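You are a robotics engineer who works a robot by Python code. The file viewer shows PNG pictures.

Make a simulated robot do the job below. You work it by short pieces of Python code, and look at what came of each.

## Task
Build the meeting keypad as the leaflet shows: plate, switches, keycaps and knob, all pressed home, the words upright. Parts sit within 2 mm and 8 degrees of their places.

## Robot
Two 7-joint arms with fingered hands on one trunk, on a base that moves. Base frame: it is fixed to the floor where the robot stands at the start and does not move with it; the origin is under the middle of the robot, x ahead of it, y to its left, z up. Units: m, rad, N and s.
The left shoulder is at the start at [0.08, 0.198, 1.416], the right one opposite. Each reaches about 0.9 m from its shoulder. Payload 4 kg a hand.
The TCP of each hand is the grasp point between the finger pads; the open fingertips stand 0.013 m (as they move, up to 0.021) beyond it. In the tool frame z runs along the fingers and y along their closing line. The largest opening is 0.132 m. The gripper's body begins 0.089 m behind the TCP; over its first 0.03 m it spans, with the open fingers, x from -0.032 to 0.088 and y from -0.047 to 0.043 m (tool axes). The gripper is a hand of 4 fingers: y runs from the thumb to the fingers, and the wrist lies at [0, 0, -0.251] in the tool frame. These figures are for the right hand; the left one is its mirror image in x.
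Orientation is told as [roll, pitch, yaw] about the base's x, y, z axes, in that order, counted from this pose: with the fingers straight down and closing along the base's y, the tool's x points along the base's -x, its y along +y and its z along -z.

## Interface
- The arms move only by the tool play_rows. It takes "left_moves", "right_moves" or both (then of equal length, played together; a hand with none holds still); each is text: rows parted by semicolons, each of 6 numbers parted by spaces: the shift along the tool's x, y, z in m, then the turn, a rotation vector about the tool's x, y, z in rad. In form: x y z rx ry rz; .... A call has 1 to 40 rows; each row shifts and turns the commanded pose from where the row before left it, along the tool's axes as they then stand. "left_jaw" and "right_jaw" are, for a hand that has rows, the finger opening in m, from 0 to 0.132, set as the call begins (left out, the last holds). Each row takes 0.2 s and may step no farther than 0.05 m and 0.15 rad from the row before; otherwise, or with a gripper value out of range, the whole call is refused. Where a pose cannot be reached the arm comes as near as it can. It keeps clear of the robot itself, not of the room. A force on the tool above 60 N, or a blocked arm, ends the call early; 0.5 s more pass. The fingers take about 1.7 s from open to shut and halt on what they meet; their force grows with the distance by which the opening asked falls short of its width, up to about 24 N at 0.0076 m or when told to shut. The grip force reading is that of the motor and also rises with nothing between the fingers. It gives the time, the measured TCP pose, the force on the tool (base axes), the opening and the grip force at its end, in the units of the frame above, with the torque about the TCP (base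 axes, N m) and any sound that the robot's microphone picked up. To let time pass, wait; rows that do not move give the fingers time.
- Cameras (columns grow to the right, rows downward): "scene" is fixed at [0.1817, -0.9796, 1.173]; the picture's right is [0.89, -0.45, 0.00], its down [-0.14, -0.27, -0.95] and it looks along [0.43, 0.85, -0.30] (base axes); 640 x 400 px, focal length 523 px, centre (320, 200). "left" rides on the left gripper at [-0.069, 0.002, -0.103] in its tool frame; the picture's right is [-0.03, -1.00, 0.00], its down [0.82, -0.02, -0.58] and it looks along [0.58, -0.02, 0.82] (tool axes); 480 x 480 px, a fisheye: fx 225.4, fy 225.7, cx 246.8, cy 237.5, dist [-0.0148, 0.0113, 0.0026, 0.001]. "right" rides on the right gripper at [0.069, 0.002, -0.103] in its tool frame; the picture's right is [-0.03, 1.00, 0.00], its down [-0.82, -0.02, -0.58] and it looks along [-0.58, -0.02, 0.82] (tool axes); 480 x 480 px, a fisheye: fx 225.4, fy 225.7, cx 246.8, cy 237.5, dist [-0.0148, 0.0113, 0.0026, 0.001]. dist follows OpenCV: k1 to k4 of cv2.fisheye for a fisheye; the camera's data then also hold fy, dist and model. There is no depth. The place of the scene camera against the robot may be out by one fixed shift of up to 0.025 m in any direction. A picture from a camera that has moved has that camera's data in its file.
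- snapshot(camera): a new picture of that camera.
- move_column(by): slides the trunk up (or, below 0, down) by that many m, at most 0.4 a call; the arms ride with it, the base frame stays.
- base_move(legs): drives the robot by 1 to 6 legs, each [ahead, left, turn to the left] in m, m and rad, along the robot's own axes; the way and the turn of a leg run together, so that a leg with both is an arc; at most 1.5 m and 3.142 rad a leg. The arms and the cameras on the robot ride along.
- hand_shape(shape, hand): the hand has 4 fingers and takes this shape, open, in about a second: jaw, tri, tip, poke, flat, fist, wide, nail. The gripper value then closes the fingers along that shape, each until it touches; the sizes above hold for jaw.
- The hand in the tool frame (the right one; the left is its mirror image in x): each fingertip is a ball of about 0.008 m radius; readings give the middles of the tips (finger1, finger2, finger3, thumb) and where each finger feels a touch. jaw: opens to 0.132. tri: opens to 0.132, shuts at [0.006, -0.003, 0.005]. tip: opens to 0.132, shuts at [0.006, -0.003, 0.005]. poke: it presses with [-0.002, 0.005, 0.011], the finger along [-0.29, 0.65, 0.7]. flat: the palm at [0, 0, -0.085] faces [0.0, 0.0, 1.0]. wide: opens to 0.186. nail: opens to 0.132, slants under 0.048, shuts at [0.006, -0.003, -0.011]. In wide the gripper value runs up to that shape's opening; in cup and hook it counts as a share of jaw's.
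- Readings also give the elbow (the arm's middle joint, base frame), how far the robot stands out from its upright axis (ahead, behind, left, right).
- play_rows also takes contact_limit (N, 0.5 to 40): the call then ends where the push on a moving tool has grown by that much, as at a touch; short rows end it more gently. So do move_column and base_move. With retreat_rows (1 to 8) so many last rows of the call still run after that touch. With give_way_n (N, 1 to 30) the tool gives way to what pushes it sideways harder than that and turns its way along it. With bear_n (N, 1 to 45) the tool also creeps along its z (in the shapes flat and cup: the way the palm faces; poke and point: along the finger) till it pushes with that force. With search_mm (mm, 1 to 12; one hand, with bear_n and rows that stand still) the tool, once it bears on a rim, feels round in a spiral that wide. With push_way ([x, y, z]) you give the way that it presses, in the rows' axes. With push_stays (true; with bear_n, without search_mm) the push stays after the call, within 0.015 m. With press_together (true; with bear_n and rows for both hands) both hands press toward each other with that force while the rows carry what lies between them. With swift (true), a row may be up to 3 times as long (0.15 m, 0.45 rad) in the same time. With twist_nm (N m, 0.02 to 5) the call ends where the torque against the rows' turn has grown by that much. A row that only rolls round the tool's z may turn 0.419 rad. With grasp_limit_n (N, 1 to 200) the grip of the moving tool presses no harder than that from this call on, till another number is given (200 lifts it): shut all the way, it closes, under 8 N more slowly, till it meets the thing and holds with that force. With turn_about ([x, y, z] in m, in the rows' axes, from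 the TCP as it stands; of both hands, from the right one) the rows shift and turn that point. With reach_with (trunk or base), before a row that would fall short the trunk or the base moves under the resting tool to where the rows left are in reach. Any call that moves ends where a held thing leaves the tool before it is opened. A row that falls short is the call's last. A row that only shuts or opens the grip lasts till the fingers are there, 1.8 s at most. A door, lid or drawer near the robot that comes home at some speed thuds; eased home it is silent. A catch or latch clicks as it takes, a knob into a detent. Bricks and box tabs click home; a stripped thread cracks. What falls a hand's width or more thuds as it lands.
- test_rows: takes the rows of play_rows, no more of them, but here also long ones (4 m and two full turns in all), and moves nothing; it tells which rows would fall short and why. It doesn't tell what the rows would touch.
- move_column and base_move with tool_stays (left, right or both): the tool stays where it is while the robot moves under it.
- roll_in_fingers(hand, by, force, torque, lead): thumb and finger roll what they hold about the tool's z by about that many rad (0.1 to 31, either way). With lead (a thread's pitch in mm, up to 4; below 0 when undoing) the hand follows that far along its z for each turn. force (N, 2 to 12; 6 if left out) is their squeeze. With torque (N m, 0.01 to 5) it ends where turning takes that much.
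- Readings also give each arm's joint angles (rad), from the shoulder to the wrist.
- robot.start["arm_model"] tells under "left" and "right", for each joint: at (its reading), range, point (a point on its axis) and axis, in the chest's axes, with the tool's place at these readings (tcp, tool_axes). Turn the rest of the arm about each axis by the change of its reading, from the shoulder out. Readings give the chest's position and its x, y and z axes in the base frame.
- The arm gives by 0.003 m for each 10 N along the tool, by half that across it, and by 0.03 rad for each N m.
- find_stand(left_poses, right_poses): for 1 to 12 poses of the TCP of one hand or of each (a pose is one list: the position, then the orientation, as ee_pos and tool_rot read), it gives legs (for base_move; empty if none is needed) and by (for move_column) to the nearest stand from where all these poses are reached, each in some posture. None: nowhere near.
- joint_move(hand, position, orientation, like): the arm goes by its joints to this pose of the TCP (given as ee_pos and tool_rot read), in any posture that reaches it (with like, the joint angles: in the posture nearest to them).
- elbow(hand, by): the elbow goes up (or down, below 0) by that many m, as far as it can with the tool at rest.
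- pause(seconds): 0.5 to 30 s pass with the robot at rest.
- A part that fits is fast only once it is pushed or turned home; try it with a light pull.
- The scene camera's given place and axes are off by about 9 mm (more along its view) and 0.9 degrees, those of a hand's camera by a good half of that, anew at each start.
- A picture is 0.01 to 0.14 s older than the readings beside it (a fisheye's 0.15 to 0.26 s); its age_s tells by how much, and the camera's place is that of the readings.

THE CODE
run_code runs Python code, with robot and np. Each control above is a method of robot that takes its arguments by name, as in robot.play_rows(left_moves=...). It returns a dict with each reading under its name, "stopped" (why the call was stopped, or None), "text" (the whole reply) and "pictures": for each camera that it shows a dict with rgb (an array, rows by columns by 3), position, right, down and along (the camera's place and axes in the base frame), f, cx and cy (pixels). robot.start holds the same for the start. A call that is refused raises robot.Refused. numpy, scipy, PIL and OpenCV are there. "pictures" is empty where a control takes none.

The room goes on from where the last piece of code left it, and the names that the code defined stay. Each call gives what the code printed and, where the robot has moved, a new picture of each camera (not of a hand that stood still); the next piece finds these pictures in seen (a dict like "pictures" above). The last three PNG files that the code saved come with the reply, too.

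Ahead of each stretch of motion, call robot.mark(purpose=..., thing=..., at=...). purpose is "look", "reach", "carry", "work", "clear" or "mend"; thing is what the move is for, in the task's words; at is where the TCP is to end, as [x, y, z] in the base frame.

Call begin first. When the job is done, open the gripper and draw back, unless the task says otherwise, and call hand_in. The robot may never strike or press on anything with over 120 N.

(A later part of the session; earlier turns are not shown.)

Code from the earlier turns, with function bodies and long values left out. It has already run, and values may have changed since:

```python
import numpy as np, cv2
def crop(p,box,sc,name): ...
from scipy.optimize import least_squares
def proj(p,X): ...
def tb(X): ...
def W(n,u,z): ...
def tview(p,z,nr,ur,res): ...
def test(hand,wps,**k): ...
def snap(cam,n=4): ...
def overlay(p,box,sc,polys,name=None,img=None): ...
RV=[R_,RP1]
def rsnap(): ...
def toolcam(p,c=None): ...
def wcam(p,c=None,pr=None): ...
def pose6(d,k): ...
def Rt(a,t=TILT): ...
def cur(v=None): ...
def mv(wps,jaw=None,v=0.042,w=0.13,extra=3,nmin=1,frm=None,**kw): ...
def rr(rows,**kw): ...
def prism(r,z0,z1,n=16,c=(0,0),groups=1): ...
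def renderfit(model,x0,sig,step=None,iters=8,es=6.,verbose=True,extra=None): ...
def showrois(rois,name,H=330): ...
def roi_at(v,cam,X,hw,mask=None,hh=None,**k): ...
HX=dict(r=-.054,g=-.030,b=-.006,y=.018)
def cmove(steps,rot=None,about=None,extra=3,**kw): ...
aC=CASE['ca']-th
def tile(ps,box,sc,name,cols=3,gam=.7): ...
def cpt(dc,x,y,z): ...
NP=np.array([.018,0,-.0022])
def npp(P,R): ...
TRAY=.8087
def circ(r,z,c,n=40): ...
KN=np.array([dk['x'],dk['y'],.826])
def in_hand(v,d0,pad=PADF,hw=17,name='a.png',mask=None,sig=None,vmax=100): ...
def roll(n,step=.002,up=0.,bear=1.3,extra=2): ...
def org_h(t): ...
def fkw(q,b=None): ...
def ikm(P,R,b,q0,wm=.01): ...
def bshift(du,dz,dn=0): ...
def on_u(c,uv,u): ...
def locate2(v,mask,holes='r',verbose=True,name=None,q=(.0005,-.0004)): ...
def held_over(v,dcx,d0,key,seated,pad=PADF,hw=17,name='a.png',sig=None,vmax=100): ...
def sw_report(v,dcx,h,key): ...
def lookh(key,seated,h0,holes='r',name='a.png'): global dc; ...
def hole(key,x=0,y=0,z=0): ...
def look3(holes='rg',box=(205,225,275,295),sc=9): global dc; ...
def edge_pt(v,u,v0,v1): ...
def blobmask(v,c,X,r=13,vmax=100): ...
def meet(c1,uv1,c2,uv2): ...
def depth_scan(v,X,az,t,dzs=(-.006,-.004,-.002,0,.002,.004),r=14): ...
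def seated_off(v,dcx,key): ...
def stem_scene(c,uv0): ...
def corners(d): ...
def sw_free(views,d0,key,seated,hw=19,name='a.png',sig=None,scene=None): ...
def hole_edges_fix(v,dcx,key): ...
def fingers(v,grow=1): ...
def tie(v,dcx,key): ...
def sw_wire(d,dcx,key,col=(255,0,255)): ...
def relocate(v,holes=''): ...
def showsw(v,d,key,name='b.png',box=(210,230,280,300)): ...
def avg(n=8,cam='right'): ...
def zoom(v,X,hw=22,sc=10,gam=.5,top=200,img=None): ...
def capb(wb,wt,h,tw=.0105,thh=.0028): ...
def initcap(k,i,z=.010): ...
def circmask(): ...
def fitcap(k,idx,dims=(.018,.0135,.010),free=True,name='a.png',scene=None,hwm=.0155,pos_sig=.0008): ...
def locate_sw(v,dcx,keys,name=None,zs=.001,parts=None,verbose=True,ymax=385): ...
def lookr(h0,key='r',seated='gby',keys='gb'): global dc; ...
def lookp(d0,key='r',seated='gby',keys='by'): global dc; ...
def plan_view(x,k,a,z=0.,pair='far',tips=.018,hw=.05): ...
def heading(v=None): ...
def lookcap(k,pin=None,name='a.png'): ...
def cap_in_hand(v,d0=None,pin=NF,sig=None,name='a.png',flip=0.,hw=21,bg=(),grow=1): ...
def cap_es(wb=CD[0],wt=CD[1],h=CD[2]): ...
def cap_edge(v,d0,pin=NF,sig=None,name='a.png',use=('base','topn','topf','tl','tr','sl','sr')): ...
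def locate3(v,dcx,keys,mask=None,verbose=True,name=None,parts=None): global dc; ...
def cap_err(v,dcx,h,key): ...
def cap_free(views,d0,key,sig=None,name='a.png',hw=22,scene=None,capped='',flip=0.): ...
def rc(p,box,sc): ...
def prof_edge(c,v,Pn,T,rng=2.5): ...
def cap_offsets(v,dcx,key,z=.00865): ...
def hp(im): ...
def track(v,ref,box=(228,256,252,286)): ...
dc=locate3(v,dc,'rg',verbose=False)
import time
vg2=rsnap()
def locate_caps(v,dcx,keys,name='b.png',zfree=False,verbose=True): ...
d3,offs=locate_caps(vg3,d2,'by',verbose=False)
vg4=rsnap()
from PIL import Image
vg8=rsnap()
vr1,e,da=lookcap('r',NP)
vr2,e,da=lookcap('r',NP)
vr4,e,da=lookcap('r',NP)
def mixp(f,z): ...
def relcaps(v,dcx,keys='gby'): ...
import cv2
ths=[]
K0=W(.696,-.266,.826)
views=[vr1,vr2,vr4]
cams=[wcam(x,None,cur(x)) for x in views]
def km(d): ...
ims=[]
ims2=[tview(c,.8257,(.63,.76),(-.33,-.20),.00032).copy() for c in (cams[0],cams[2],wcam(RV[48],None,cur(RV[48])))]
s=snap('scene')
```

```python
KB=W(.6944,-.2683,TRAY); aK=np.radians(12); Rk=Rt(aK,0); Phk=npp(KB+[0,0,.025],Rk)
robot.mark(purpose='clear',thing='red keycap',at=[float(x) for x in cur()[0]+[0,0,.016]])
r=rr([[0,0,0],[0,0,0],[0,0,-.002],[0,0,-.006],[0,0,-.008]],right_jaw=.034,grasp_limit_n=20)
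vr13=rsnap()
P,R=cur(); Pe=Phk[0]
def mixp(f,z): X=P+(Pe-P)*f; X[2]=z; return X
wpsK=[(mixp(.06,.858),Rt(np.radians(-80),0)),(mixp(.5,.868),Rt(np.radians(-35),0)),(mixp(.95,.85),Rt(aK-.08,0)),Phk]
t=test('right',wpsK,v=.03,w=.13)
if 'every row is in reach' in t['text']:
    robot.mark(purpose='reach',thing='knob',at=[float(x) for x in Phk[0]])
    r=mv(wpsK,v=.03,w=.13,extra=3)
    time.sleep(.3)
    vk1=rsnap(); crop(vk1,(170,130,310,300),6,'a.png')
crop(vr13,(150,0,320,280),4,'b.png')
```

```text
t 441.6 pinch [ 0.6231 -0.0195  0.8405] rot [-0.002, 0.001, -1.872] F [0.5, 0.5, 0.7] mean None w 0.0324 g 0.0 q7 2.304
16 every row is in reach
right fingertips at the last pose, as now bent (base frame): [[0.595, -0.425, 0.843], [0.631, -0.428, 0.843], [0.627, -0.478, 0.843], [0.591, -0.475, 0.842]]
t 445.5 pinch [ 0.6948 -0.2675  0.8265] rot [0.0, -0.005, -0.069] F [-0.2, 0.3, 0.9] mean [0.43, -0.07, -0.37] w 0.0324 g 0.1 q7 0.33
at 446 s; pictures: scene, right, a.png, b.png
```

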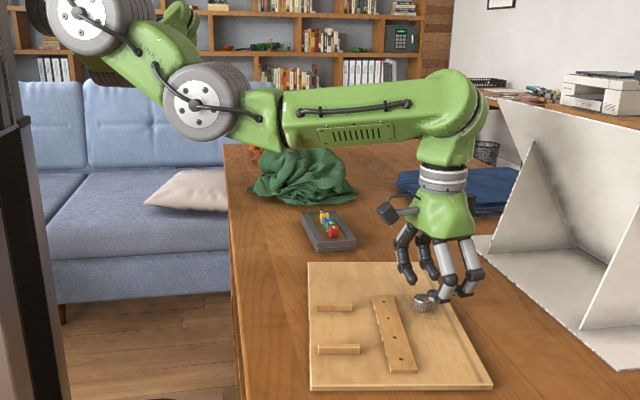

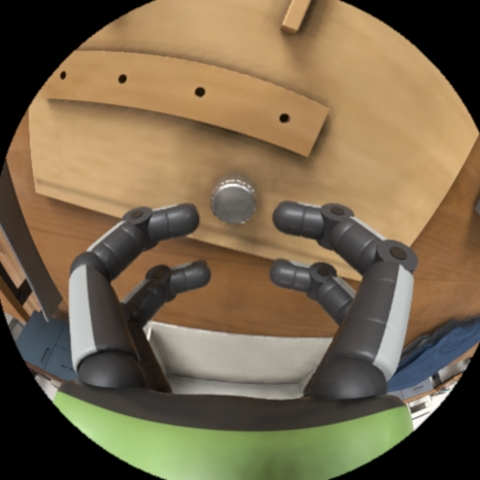

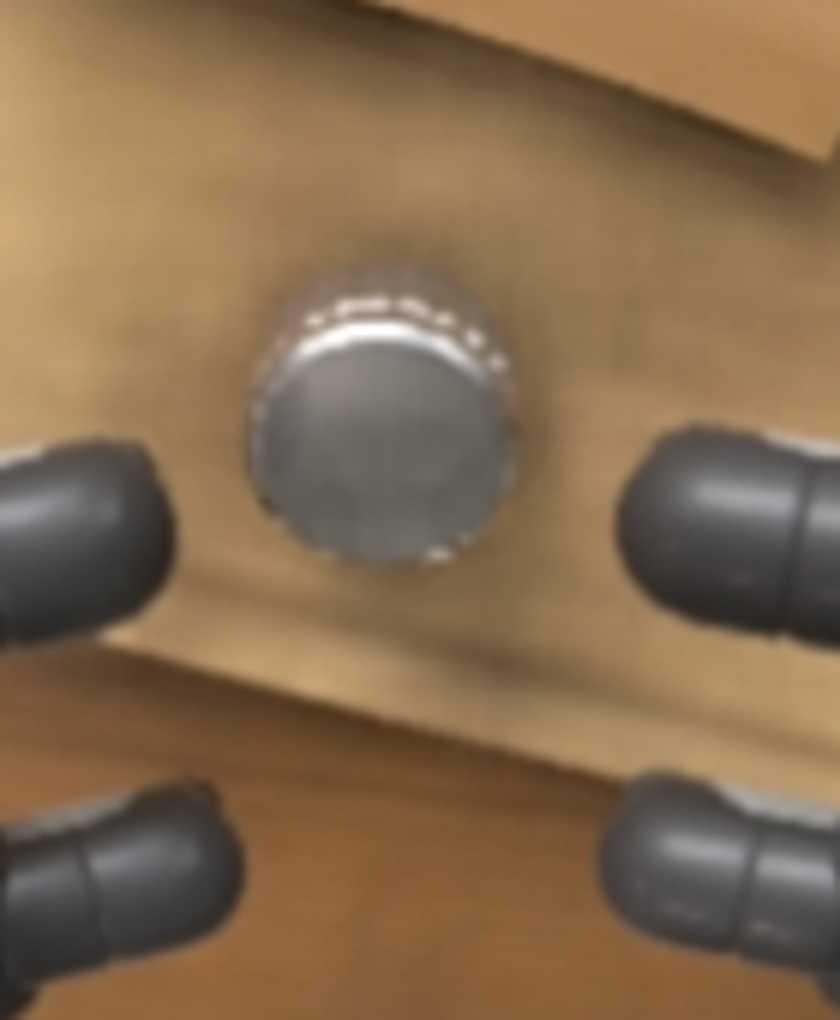

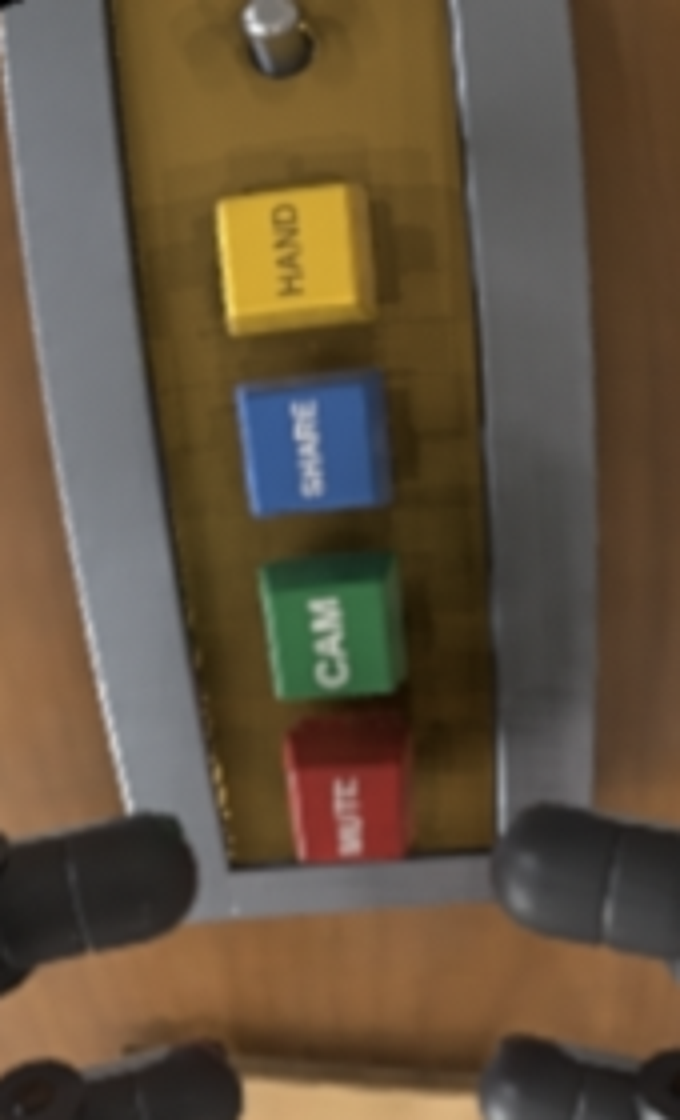

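```python
from scipy.ndimage import map_coordinates,gaussian_filter
def chroma(v):
    a=v['rgb'].astype(float); return gaussian_filter((a[...,0]-a[...,2])/(a.sum(2)/3+10),.4)
def knob_ring(v,c,X,Rk=np.eye(3),r=.0116,name='a.png',mask=None,sect=None,it=3):
    """low-chroma disc (top and chamfer); X centre guess, plane through X with normal Rk[:,2]"""
    ch=chroma(v); X=np.array(X,float); m=fingers(v,3) if mask is None else mask
    for _ in range(it):
        pts=[]; px=[]
        for t in np.arange(72)*np.pi/36:
            d=Rk@[np.cos(t),np.sin(t),0]; rs=np.linspace(r-.0028,r+.0028,57); uv=proj(c,X+rs[:,None]*d)
            if not m[uv[:,1].round().astype(int),uv[:,0].round().astype(int)].all(): continue
            p=map_coordinates(ch,[uv[:,1],uv[:,0]],order=1); lo,hi=p[:8].mean(),p[-8:].mean()
            if hi-lo<.15: continue
            i=np.argmax(p>(lo+hi)/2); 
            if i==0: continue
            rr_=np.interp((lo+hi)/2,p[i-1:i+1],rs[i-1:i+1]); pts.append([t,rr_]); px.append(X+rr_*d)
        pts=np.array(pts); A=np.c_[np.cos(pts[:,0]),np.sin(pts[:,0]),np.ones(len(pts))]
        o=least_squares(lambda y:(A@y-pts[:,1]*1e3),[0,0,r*1e3],loss='soft_l1',f_scale=.2); X=X+Rk@[o.x[0]*1e-3,o.x[1]*1e-3,0]; r=o.x[2]*1e-3
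    print('n',len(pts),'r %.2f rms %.2f'%(r*1e3,o.fun.std()))
    u0=proj(c,X); overlay(c,(int(u0[0])-36,int(u0[1])-40,int(u0[0])+36,int(u0[1])+36),10,[[q] for q in px],name)
    return X,r
def lookknob(v,name='a.png'):
    global KB
    c=wcam(v,None,cur(v)); X,r=knob_ring(v,c,KB+[0,0,.0165],name=name); KB=np.array([X[0],X[1],TRAY]); P,R=cur(v); e=R.T@(KB-P)-NP
    print('knob',tb(KB),'from nails mm',e*1e3); return e
e=lookknob(vk1)
```

```text
n 72 r 12.52 rms 0.49
knob [ 0.6971 -0.2694  0.8087] from nails mm [-1.8035 -2.3506 25.0291]
at 446 s; pictures: a.png
```

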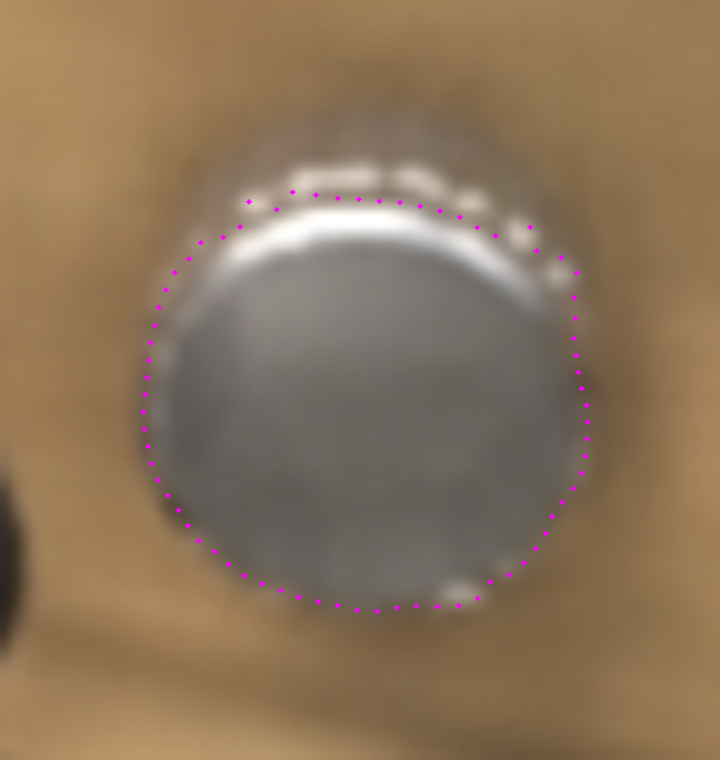

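```python
P,R=cur(vk1); Rk=Rt(heading(vk1),0)
X=P+R@(NP+e)-Rk@np.array([0,-.0004,.0028])
Pt=npp(X,Rk); Pm=(Pt[0]+[0,0,.014],Rk)
robot.mark(purpose='reach',thing='knob',at=[float(x) for x in Pt[0]])
r=mv([Pm,Pt],v=.005,w=.05,extra=3,frm=(P,R),contact_limit=3)
time.sleep(.3)
vk2=rsnap(); e=lookknob(vk2); print(vk2['tips']); crop(vk2,(170,150,310,300),6,'b.png')
```

```text
t 448.3 pinch [ 0.6976 -0.271   0.8038] rot [0.004, 0.005, -0.073] F [0.1, 0.0, -0.5] mean [0.28, -0.01, -0.02] w 0.0324 g 0.1 q7 0.384
n 63 r 12.41 rms 0.25
knob [ 0.6975 -0.2696  0.8087] from nails mm [-0.2485  1.4241  2.3507]
[[ 0.0174  0.0248 -0.0115]
 [-0.0184  0.025  -0.0111]
 [-0.0177 -0.0256 -0.0115]
 [ 0.0196 -0.0256 -0.0102]]
at 448 s; pictures: scene, right, a.png, b.png
```

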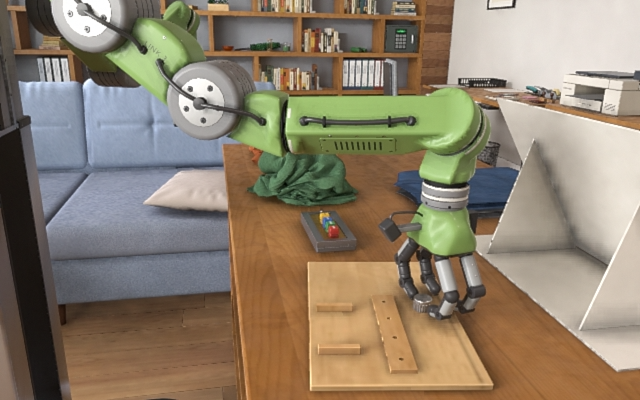

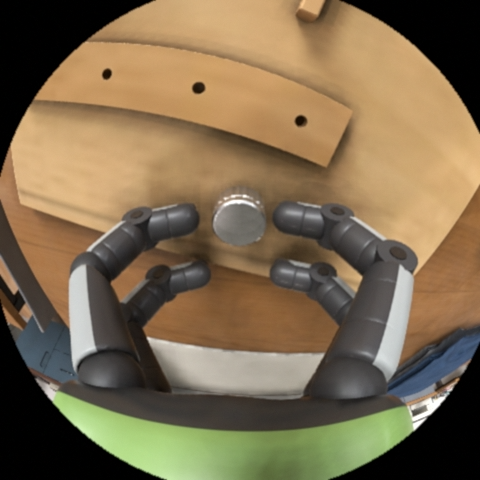

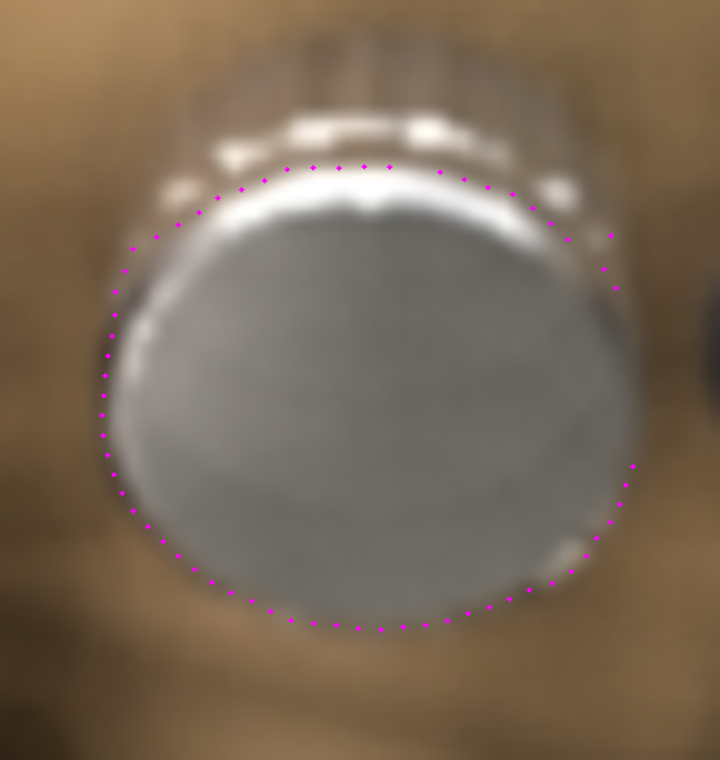

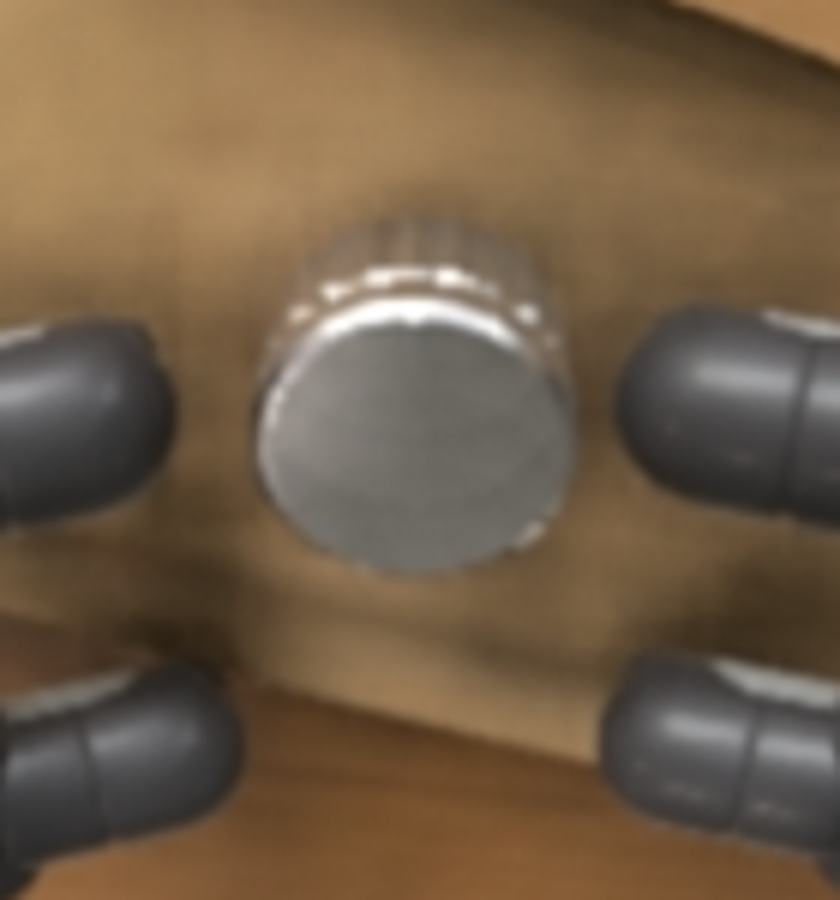

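```python
r=rr([[0,.0009,0]]+[[0,0,0]]*7,right_jaw=.014,grasp_limit_n=7)
time.sleep(.3)
vk3=rsnap(); e=lookknob(vk3); print(vk3['tips']); crop(vk3,(170,150,310,300),6,'b.png')
```

```text
t 451.0 pinch [ 0.6975 -0.2707  0.8038] rot [0.002, 0.005, -0.073] F [0.3, 1.1, 1.2] mean [-0.3, 0.02, 0.72] w 0.0159 g 4.8 q7 0.386
  | right_touch: [[0.0174, 0.0108, -0.0094], -, -, [0.0187, -0.0128, -0.0102]]
n 41 r 12.54 rms 0.17
knob [ 0.6981 -0.272   0.8087] from nails mm [-0.2668 -1.3581  2.2795]
[[ 0.0179  0.017  -0.0104]
 [-0.0177  0.01   -0.0128]
 [-0.0182 -0.0117 -0.0127]
 [ 0.018  -0.0191 -0.0106]]
at 451 s; pictures: scene, right, a.png, b.png
```

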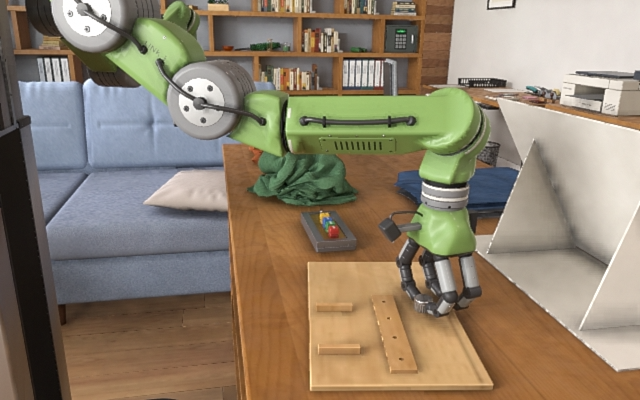

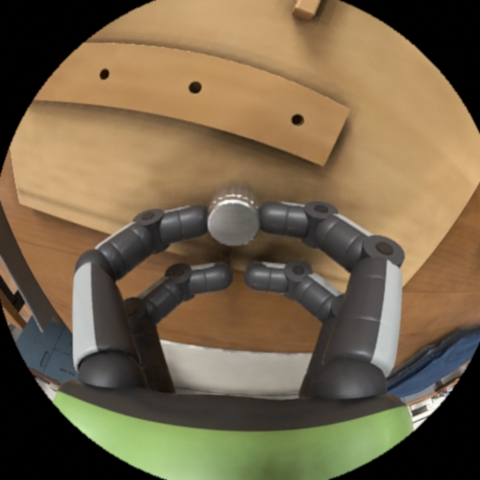

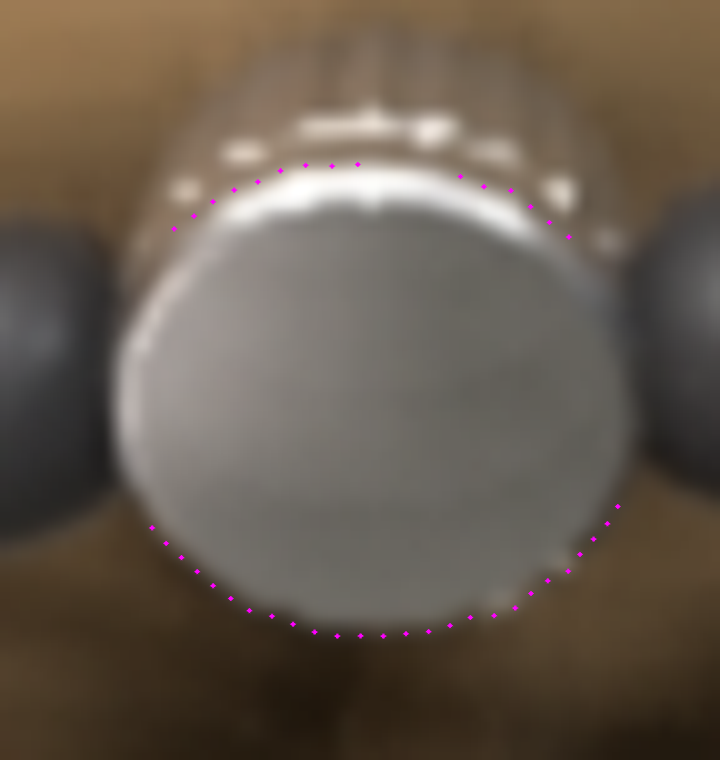

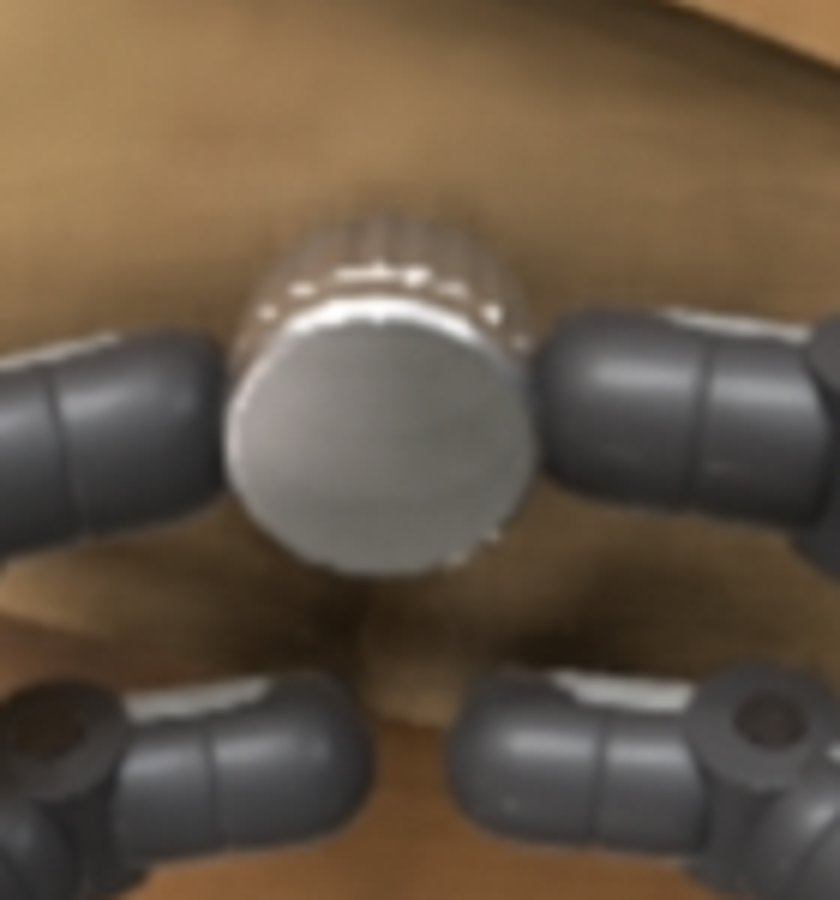

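```python
hk=dict(X=NP+e,R=np.diag([-1.,1,-1])); HX['k']=.050
Rg=Rt(aC,0); Xc=cpt(dc,.050,0,.0225); Ph=(Xc-Rg@hk['X'],Rg)
P,R=cur(); Pe=Ph[0]; h0=heading()
def mixp(f,z): X=P+(Pe-P)*f; X[2]=z; return X
wpsG=[(P+[0,0,.004],R),(P+[0,0,.014],R),(mixp(.08,.848),Rt(h0+.15,0)),(mixp(.5,.872),Rt(np.radians(55),0)),(mixp(.94,.864),Rt(aC-.05,0)),Ph]
t=test('right',wpsG,v=.025,w=.12)
if 'every row is in reach' in t['text']:
    robot.mark(purpose='carry',thing='knob',at=[float(x) for x in Ph[0]])
    r=mv(wpsG,v=.025,w=.12,extra=3)
    time.sleep(.3)
    vk4=rsnap(); crop(vk4,(170,120,310,300),6,'b.png')
    X,r_=knob_ring(vk4,toolcam(vk4),hk['X']+[0,0,-.0165],hk['R']); print((X-NP)*1e3)
```

```text
19 every row is in reach
right fingertips at the last pose, as now bent (base frame): [[0.601, -0.084, 0.856], [0.616, -0.051, 0.859], [0.638, -0.056, 0.859], [0.636, -0.093, 0.857]]
t 456.7 pinch [0.6172 0.0846 0.8401] rot [-0.001, 0.004, 1.326] F [-0.2, 0.0, -0.5] mean [-0.04, -0.03, -0.29] w 0.0151 g 4.3 q7 -0.44
  | right_touch: [[0.0179, 0.0107, -0.0112], -, -, [0.0185, -0.0134, -0.0103]]
n 35 r 12.54 rms 0.34
[  0.043   -1.3031 -14.2205]
at 457 s; pictures: scene, right, b.png, a.png
```

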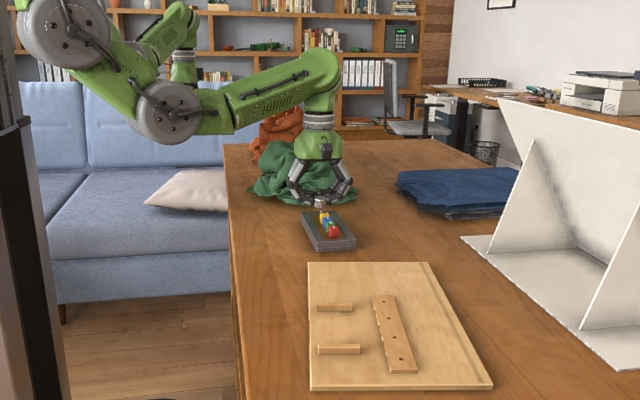

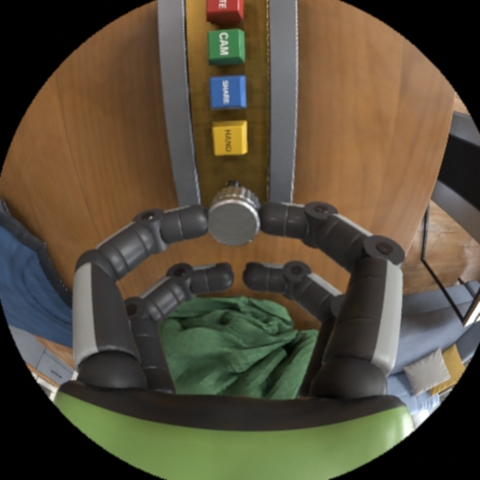

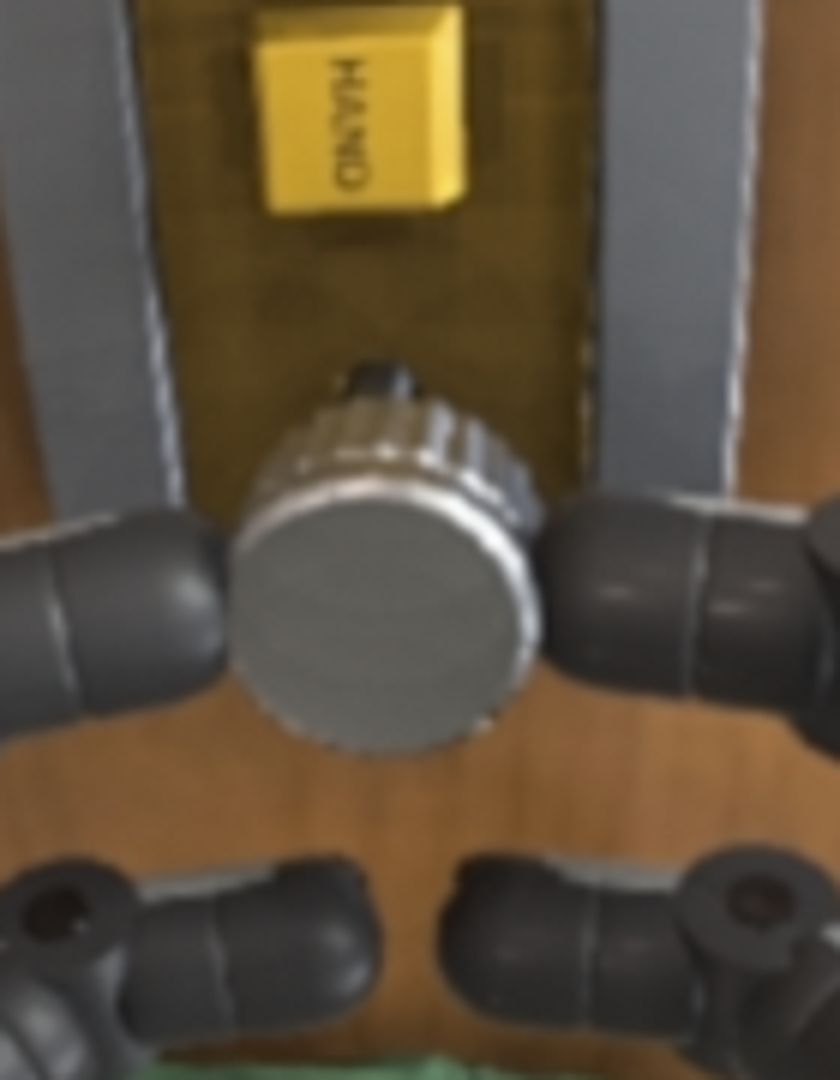

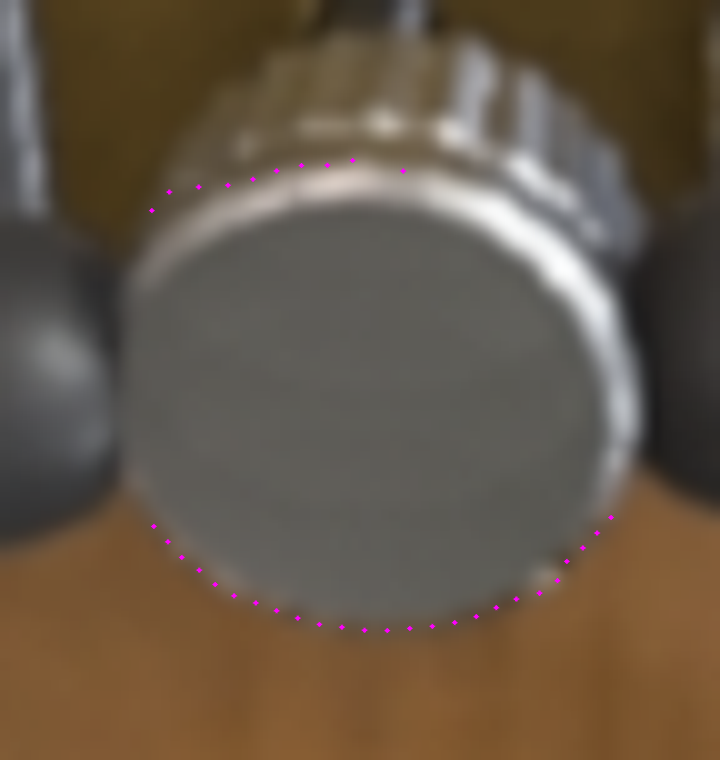

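```python
def shaft_fit(v,dcx,name=None):
    c=wcam(v,None,cur(v)); p,Rq=pose6(dcx,'c'); o=p+Rq@[.050,0,0]
    roi=roi_at(v,c,o+[0,0,.006],15,None,blur=.62,hh=16)
    def body(h):
        t=np.arange(16)*np.pi/8; N=np.vstack([[0,0,1],[0,0,-1],np.stack([np.cos(t),np.sin(t),0*t],1),np.stack([np.cos(t),np.sin(t),1+0*t],1)])
        return (N,np.r_[h,.002,.003+0*t,.003+h-.0009+0*t],np.r_[0,1,2+np.arange(16)//2,10+np.arange(16)//2])
    q=renderfit(lambda e:[(roi,c,[([body(e['h']),prism(.0037,-.003,-.00195)],o+Rq@[e['x'],e['y'],0],Rq)])],dict(x=0,y=0,h=.0135),dict(x=.002,y=.002,h=.002),iters=10); return q,roi
rois=[]
for v in (vg2,vg4,vg8):
    dd=relcaps(v,d3,'by'); q,roi=shaft_fit(v,dd); rois.append(roi)
showrois(rois,'a.png')
dk=relcaps(vk4,dc,'gby'); dk=relcaps(vk4,dk,'gby'); print(dk)
cap_err(vk4,dict(dk,qx=0,qy=0),hk,'k')
c=toolcam(vk4); Xb=hk['X']
pol=[[q] for rr_,z in ((.0124,0),(.0124,-.013),(.011,-.017)) for q in circ(rr_,Xb[2]+z,Xb[:2],60)[0]]
a=overlay(toolcam(vk3),(200,172,270,250),9,pol,'b.png'); b=overlay(c,(200,172,270,250),9,pol,'c.png')
```

```text
caps [[0.11, -0.09], [0.22, 0.09]]
it 2 rms 3.5 x=0.32(0.08) y=-0.08(0.04) h=12.59(0.36)
caps [[-0.05, 0.03], [-0.18, 0.13]]
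it 2 rms 3.9 x=0.14(0.08) y=-0.00(0.04) h=12.98(0.22)
caps [[0.19, -0.07], [0.32, 0.06]]
it 1 rms 3.1 x=0.16(0.08) y=-0.00(0.05) h=13.16(0.29)
caps [[-0.91, -0.28], [-0.93, -0.24], [-0.78, -0.11]]
caps [[0.19, -0.25], [0.12, -0.26], [0.33, -0.11]]
{'cx': np.float64(0.6070266057636198), 'cy': np.float64(-0.13884534710108493), 'cz': np.float64(0.8221890939931951), 'ca': np.float64(1.3224205416701946), 'cr': np.float64(2.4802257401549386e-07), 'cp': np.float64(-0.004067417451351583), 'qx': 0.00024, 'qy': np.float64(-0.0002287310062069541)}
cap base from stem axis mm [ 1.2537  1.6637 22.6494] yaw 0.2 tilt [0.4 0.1]
at 457 s; pictures: a.png, b.png, c.png
```

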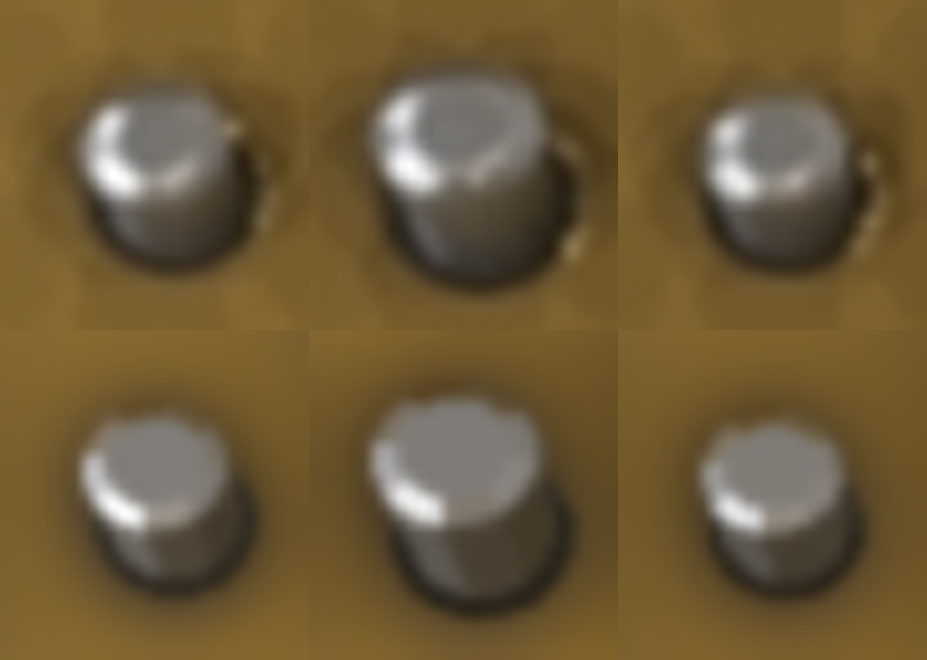

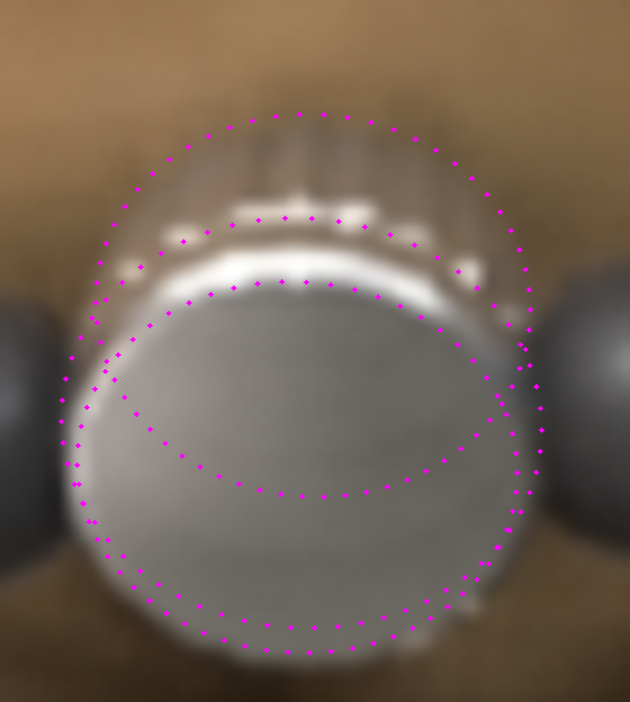

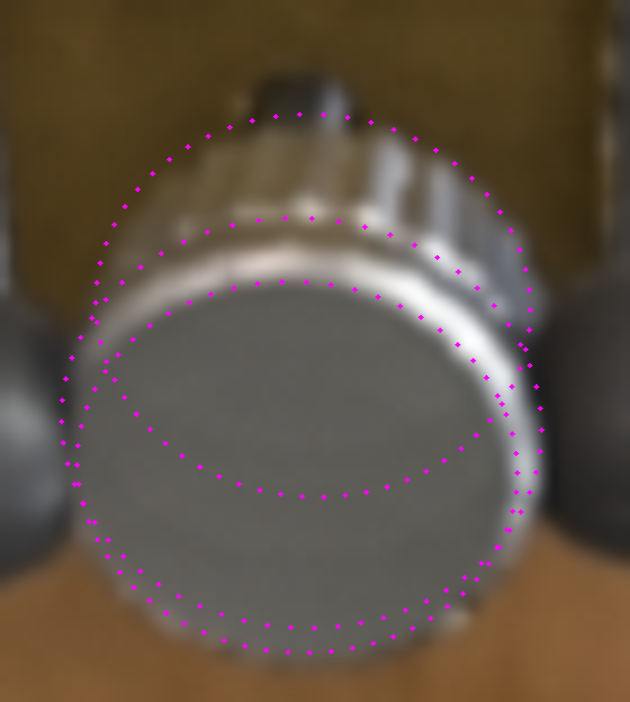

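```python
hk['X']=NP+np.array([-.00045,-.0010,.0023])
robot.mark(purpose='carry',thing='knob',at=[float(x) for x in cur()[0]+[0,0,-.0055]])
r=cmove([[-.0003,-.0009,-.002],[-.0003,-.0006,-.002],[0,-.0002,-.0013]],extra=3)
time.sleep(.3)
vk5=rsnap(); print(track(vk5,vk4,(222,190,248,206)))
dk=relcaps(vk5,dk,'gby'); dk=relcaps(vk5,dk,'gby'); cap_err(vk5,dk,hk,'k'); crop(vk5,(190,130,280,260),8,'a.png')
```

```text
t 458.4 pinch [0.6201 0.0852 0.8345] rot [-0.001, 0.004, 1.326] F [-0.1, -0.3, -0.2] mean [-0.17, -0.05, 0.0] w 0.016 g 5.6 q7 -0.422
  | right_touch: [[0.0179, 0.0111, -0.0118], -, -, [0.0182, -0.0146, -0.01]]
(array([ 0.125, -0.125]), 0.98)
caps [[1.06, -0.23], [1.15, -0.2], [1.45, -0.07]]
caps [[0.16, -0.31], [0.11, -0.22], [0.4, -0.08]]
cap base from stem axis mm [ 0.6878 -0.4104 17.0901] yaw 0.2 tilt [0.4 0. ]
at 458 s; pictures: scene, right, b.png, a.png
```

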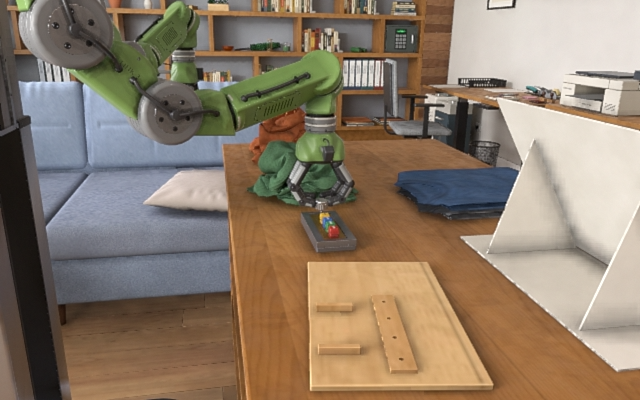

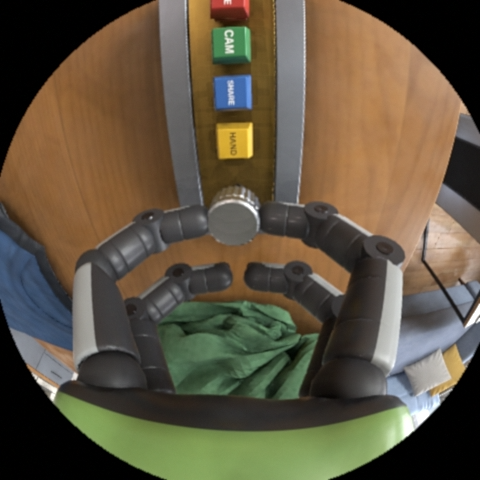

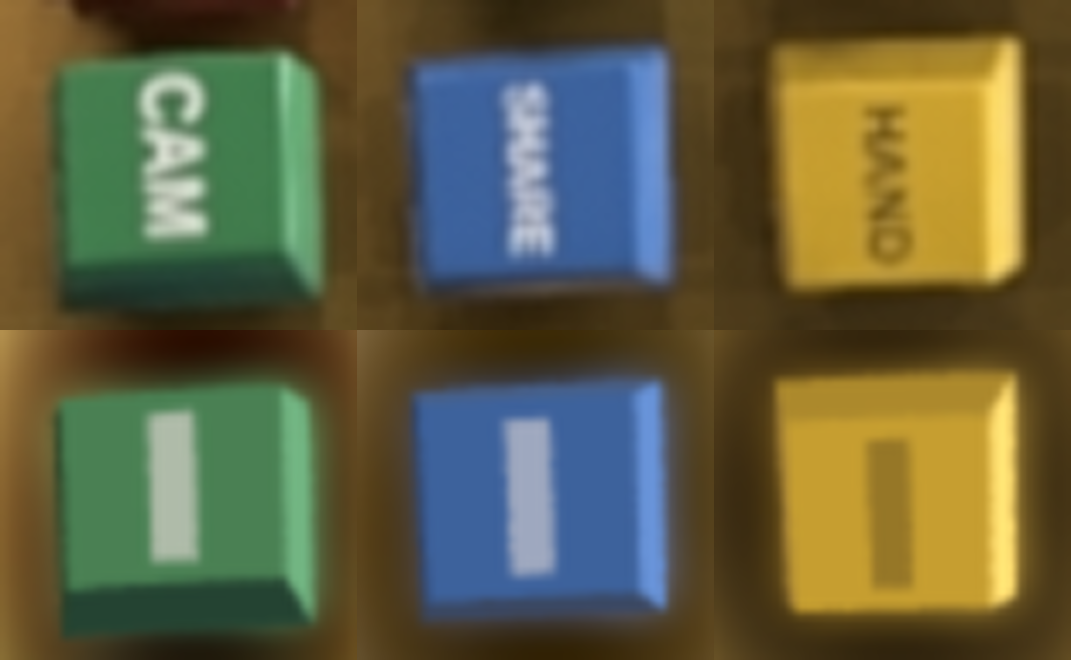

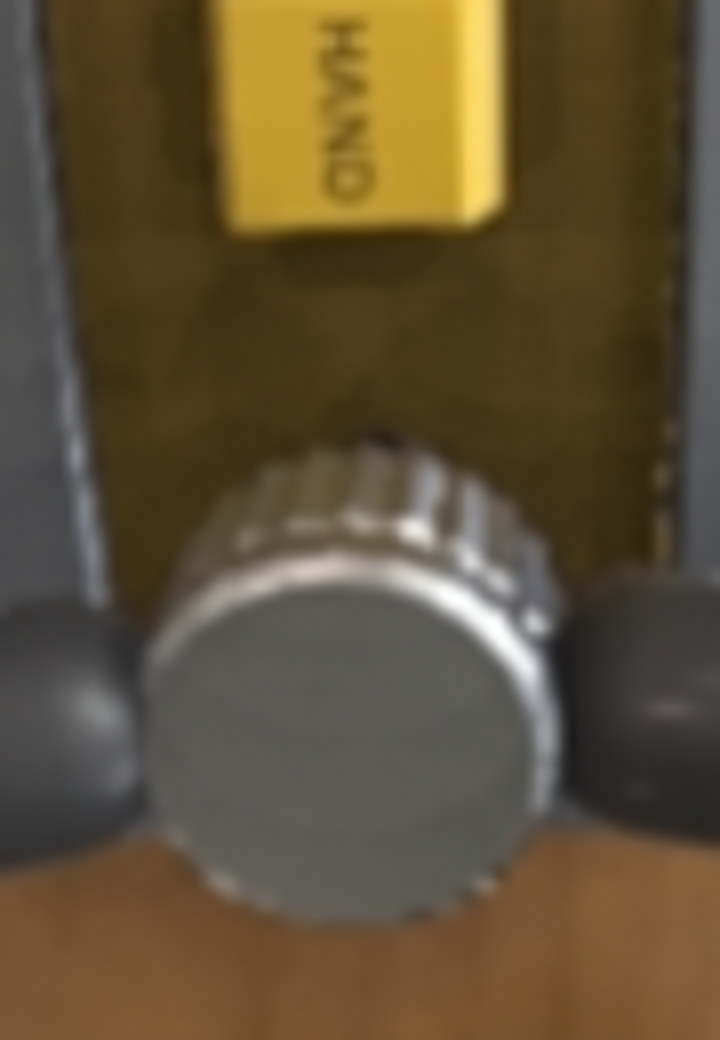

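```python
robot.mark(purpose='carry',thing='knob',at=[float(x) for x in cur()[0]+[0,0,-.015]])
r=cmove([[-.0003,.0002,-.001],[-.0001,0,-.001]]+[[0,0,-.001]]*4+[[0,0,-.0012]]*9,extra=3,contact_limit=3.2)
time.sleep(.3)
vk6=rsnap(); print(track(vk6,vk4,(222,190,248,206)))
dk=relcaps(vk6,dk,'by'); dk=relcaps(vk6,dk,'by'); cap_err(vk6,dk,hk,'k'); crop(vk6,(190,130,280,260),8,'a.png')
```

```text
t 462.5 pinch [0.6196 0.0841 0.82  ] rot [-0.001, 0.004, 1.326] F [-0.9, 0.0, 0.8] mean [-0.05, -0.25, 0.8] w 0.016 g 5.2 q7 -0.38
  | right_touch: [[0.0183, 0.0107, -0.0111], -, -, [0.0178, -0.0127, -0.011]]
(array([0.   , 0.625]), 0.96)
caps [[0.01, -0.23], [0.31, -0.06]]
caps [[-0.01, -0.22], [0.39, -0.06]]
cap base from stem axis mm [-0.3213  0.1488  1.256 ] yaw 0.3 tilt [0.5 0.1]
at 462 s; pictures: scene, right, b.png, a.png
```

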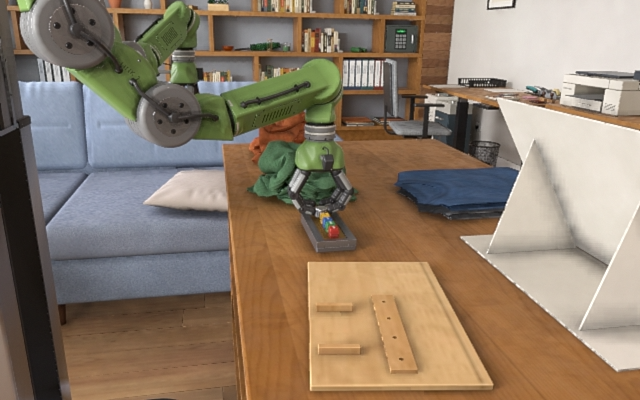

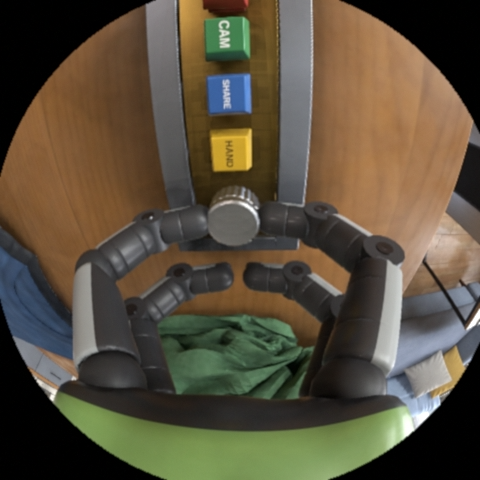

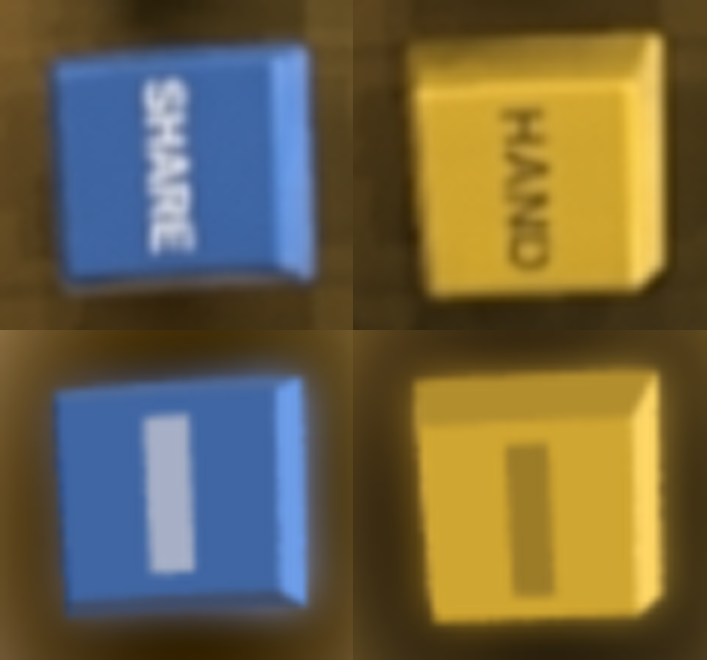

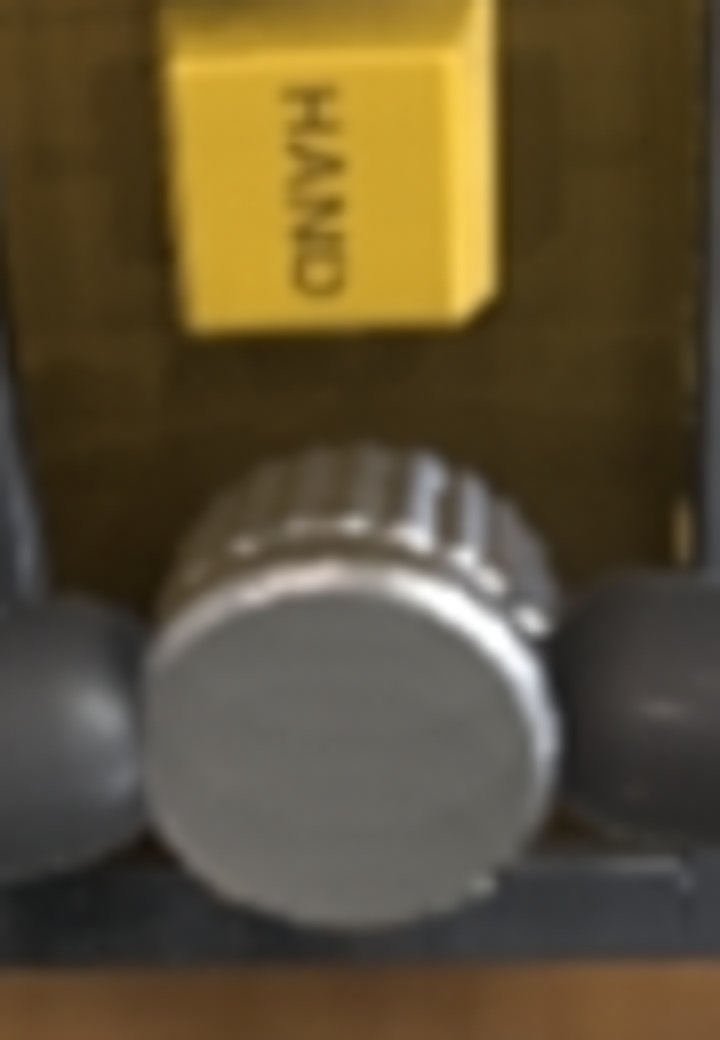

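```python
robot.mark(purpose='work',thing='knob',at=[float(x) for x in cur()[0]+[0,0,-.003]])
r=rr([[0,0,0]]*8,bear_n=10,grasp_limit_n=10,right_jaw=.012)
vk7=rsnap(); print(track(vk7,vk4,(222,190,248,206)))
dk=relcaps(vk7,dk,'by'); dk=relcaps(vk7,dk,'by'); cap_err(vk7,dk,hk,'k'); tile([vk6,vk7],(190,130,280,260),6,'a.png',cols=2)
print(vk7['tips'])
```

```text
t 465.2 pinch [0.6202 0.0849 0.8145] rot [-0.006, 0.008, 1.325] F [-2.4, -0.4, 9.6] mean [-1.6, -0.31, 8.99] w 0.0138 g 6.5 q7 -0.361
  | right_touch: [[0.0185, 0.0123, -0.0091], -, -, [0.0194, -0.0128, -0.0117]]
  | heard: snap
(array([1.5 , 3.25]), 0.94)
caps [[0.67, -0.25], [1.11, -0.02]]
caps [[0.12, -0.25], [0.4, 0.01]]
cap base from stem axis mm [-0.1731 -0.2471 -3.2593] yaw 0.2 tilt [0.7 0.3]
[[ 0.0181  0.0166 -0.0121]
 [-0.0182  0.0072 -0.0152]
 [-0.0178 -0.0089 -0.014 ]
 [ 0.0182 -0.0185 -0.0105]]
at 465 s; pictures: scene, right, b.png, a.png
```

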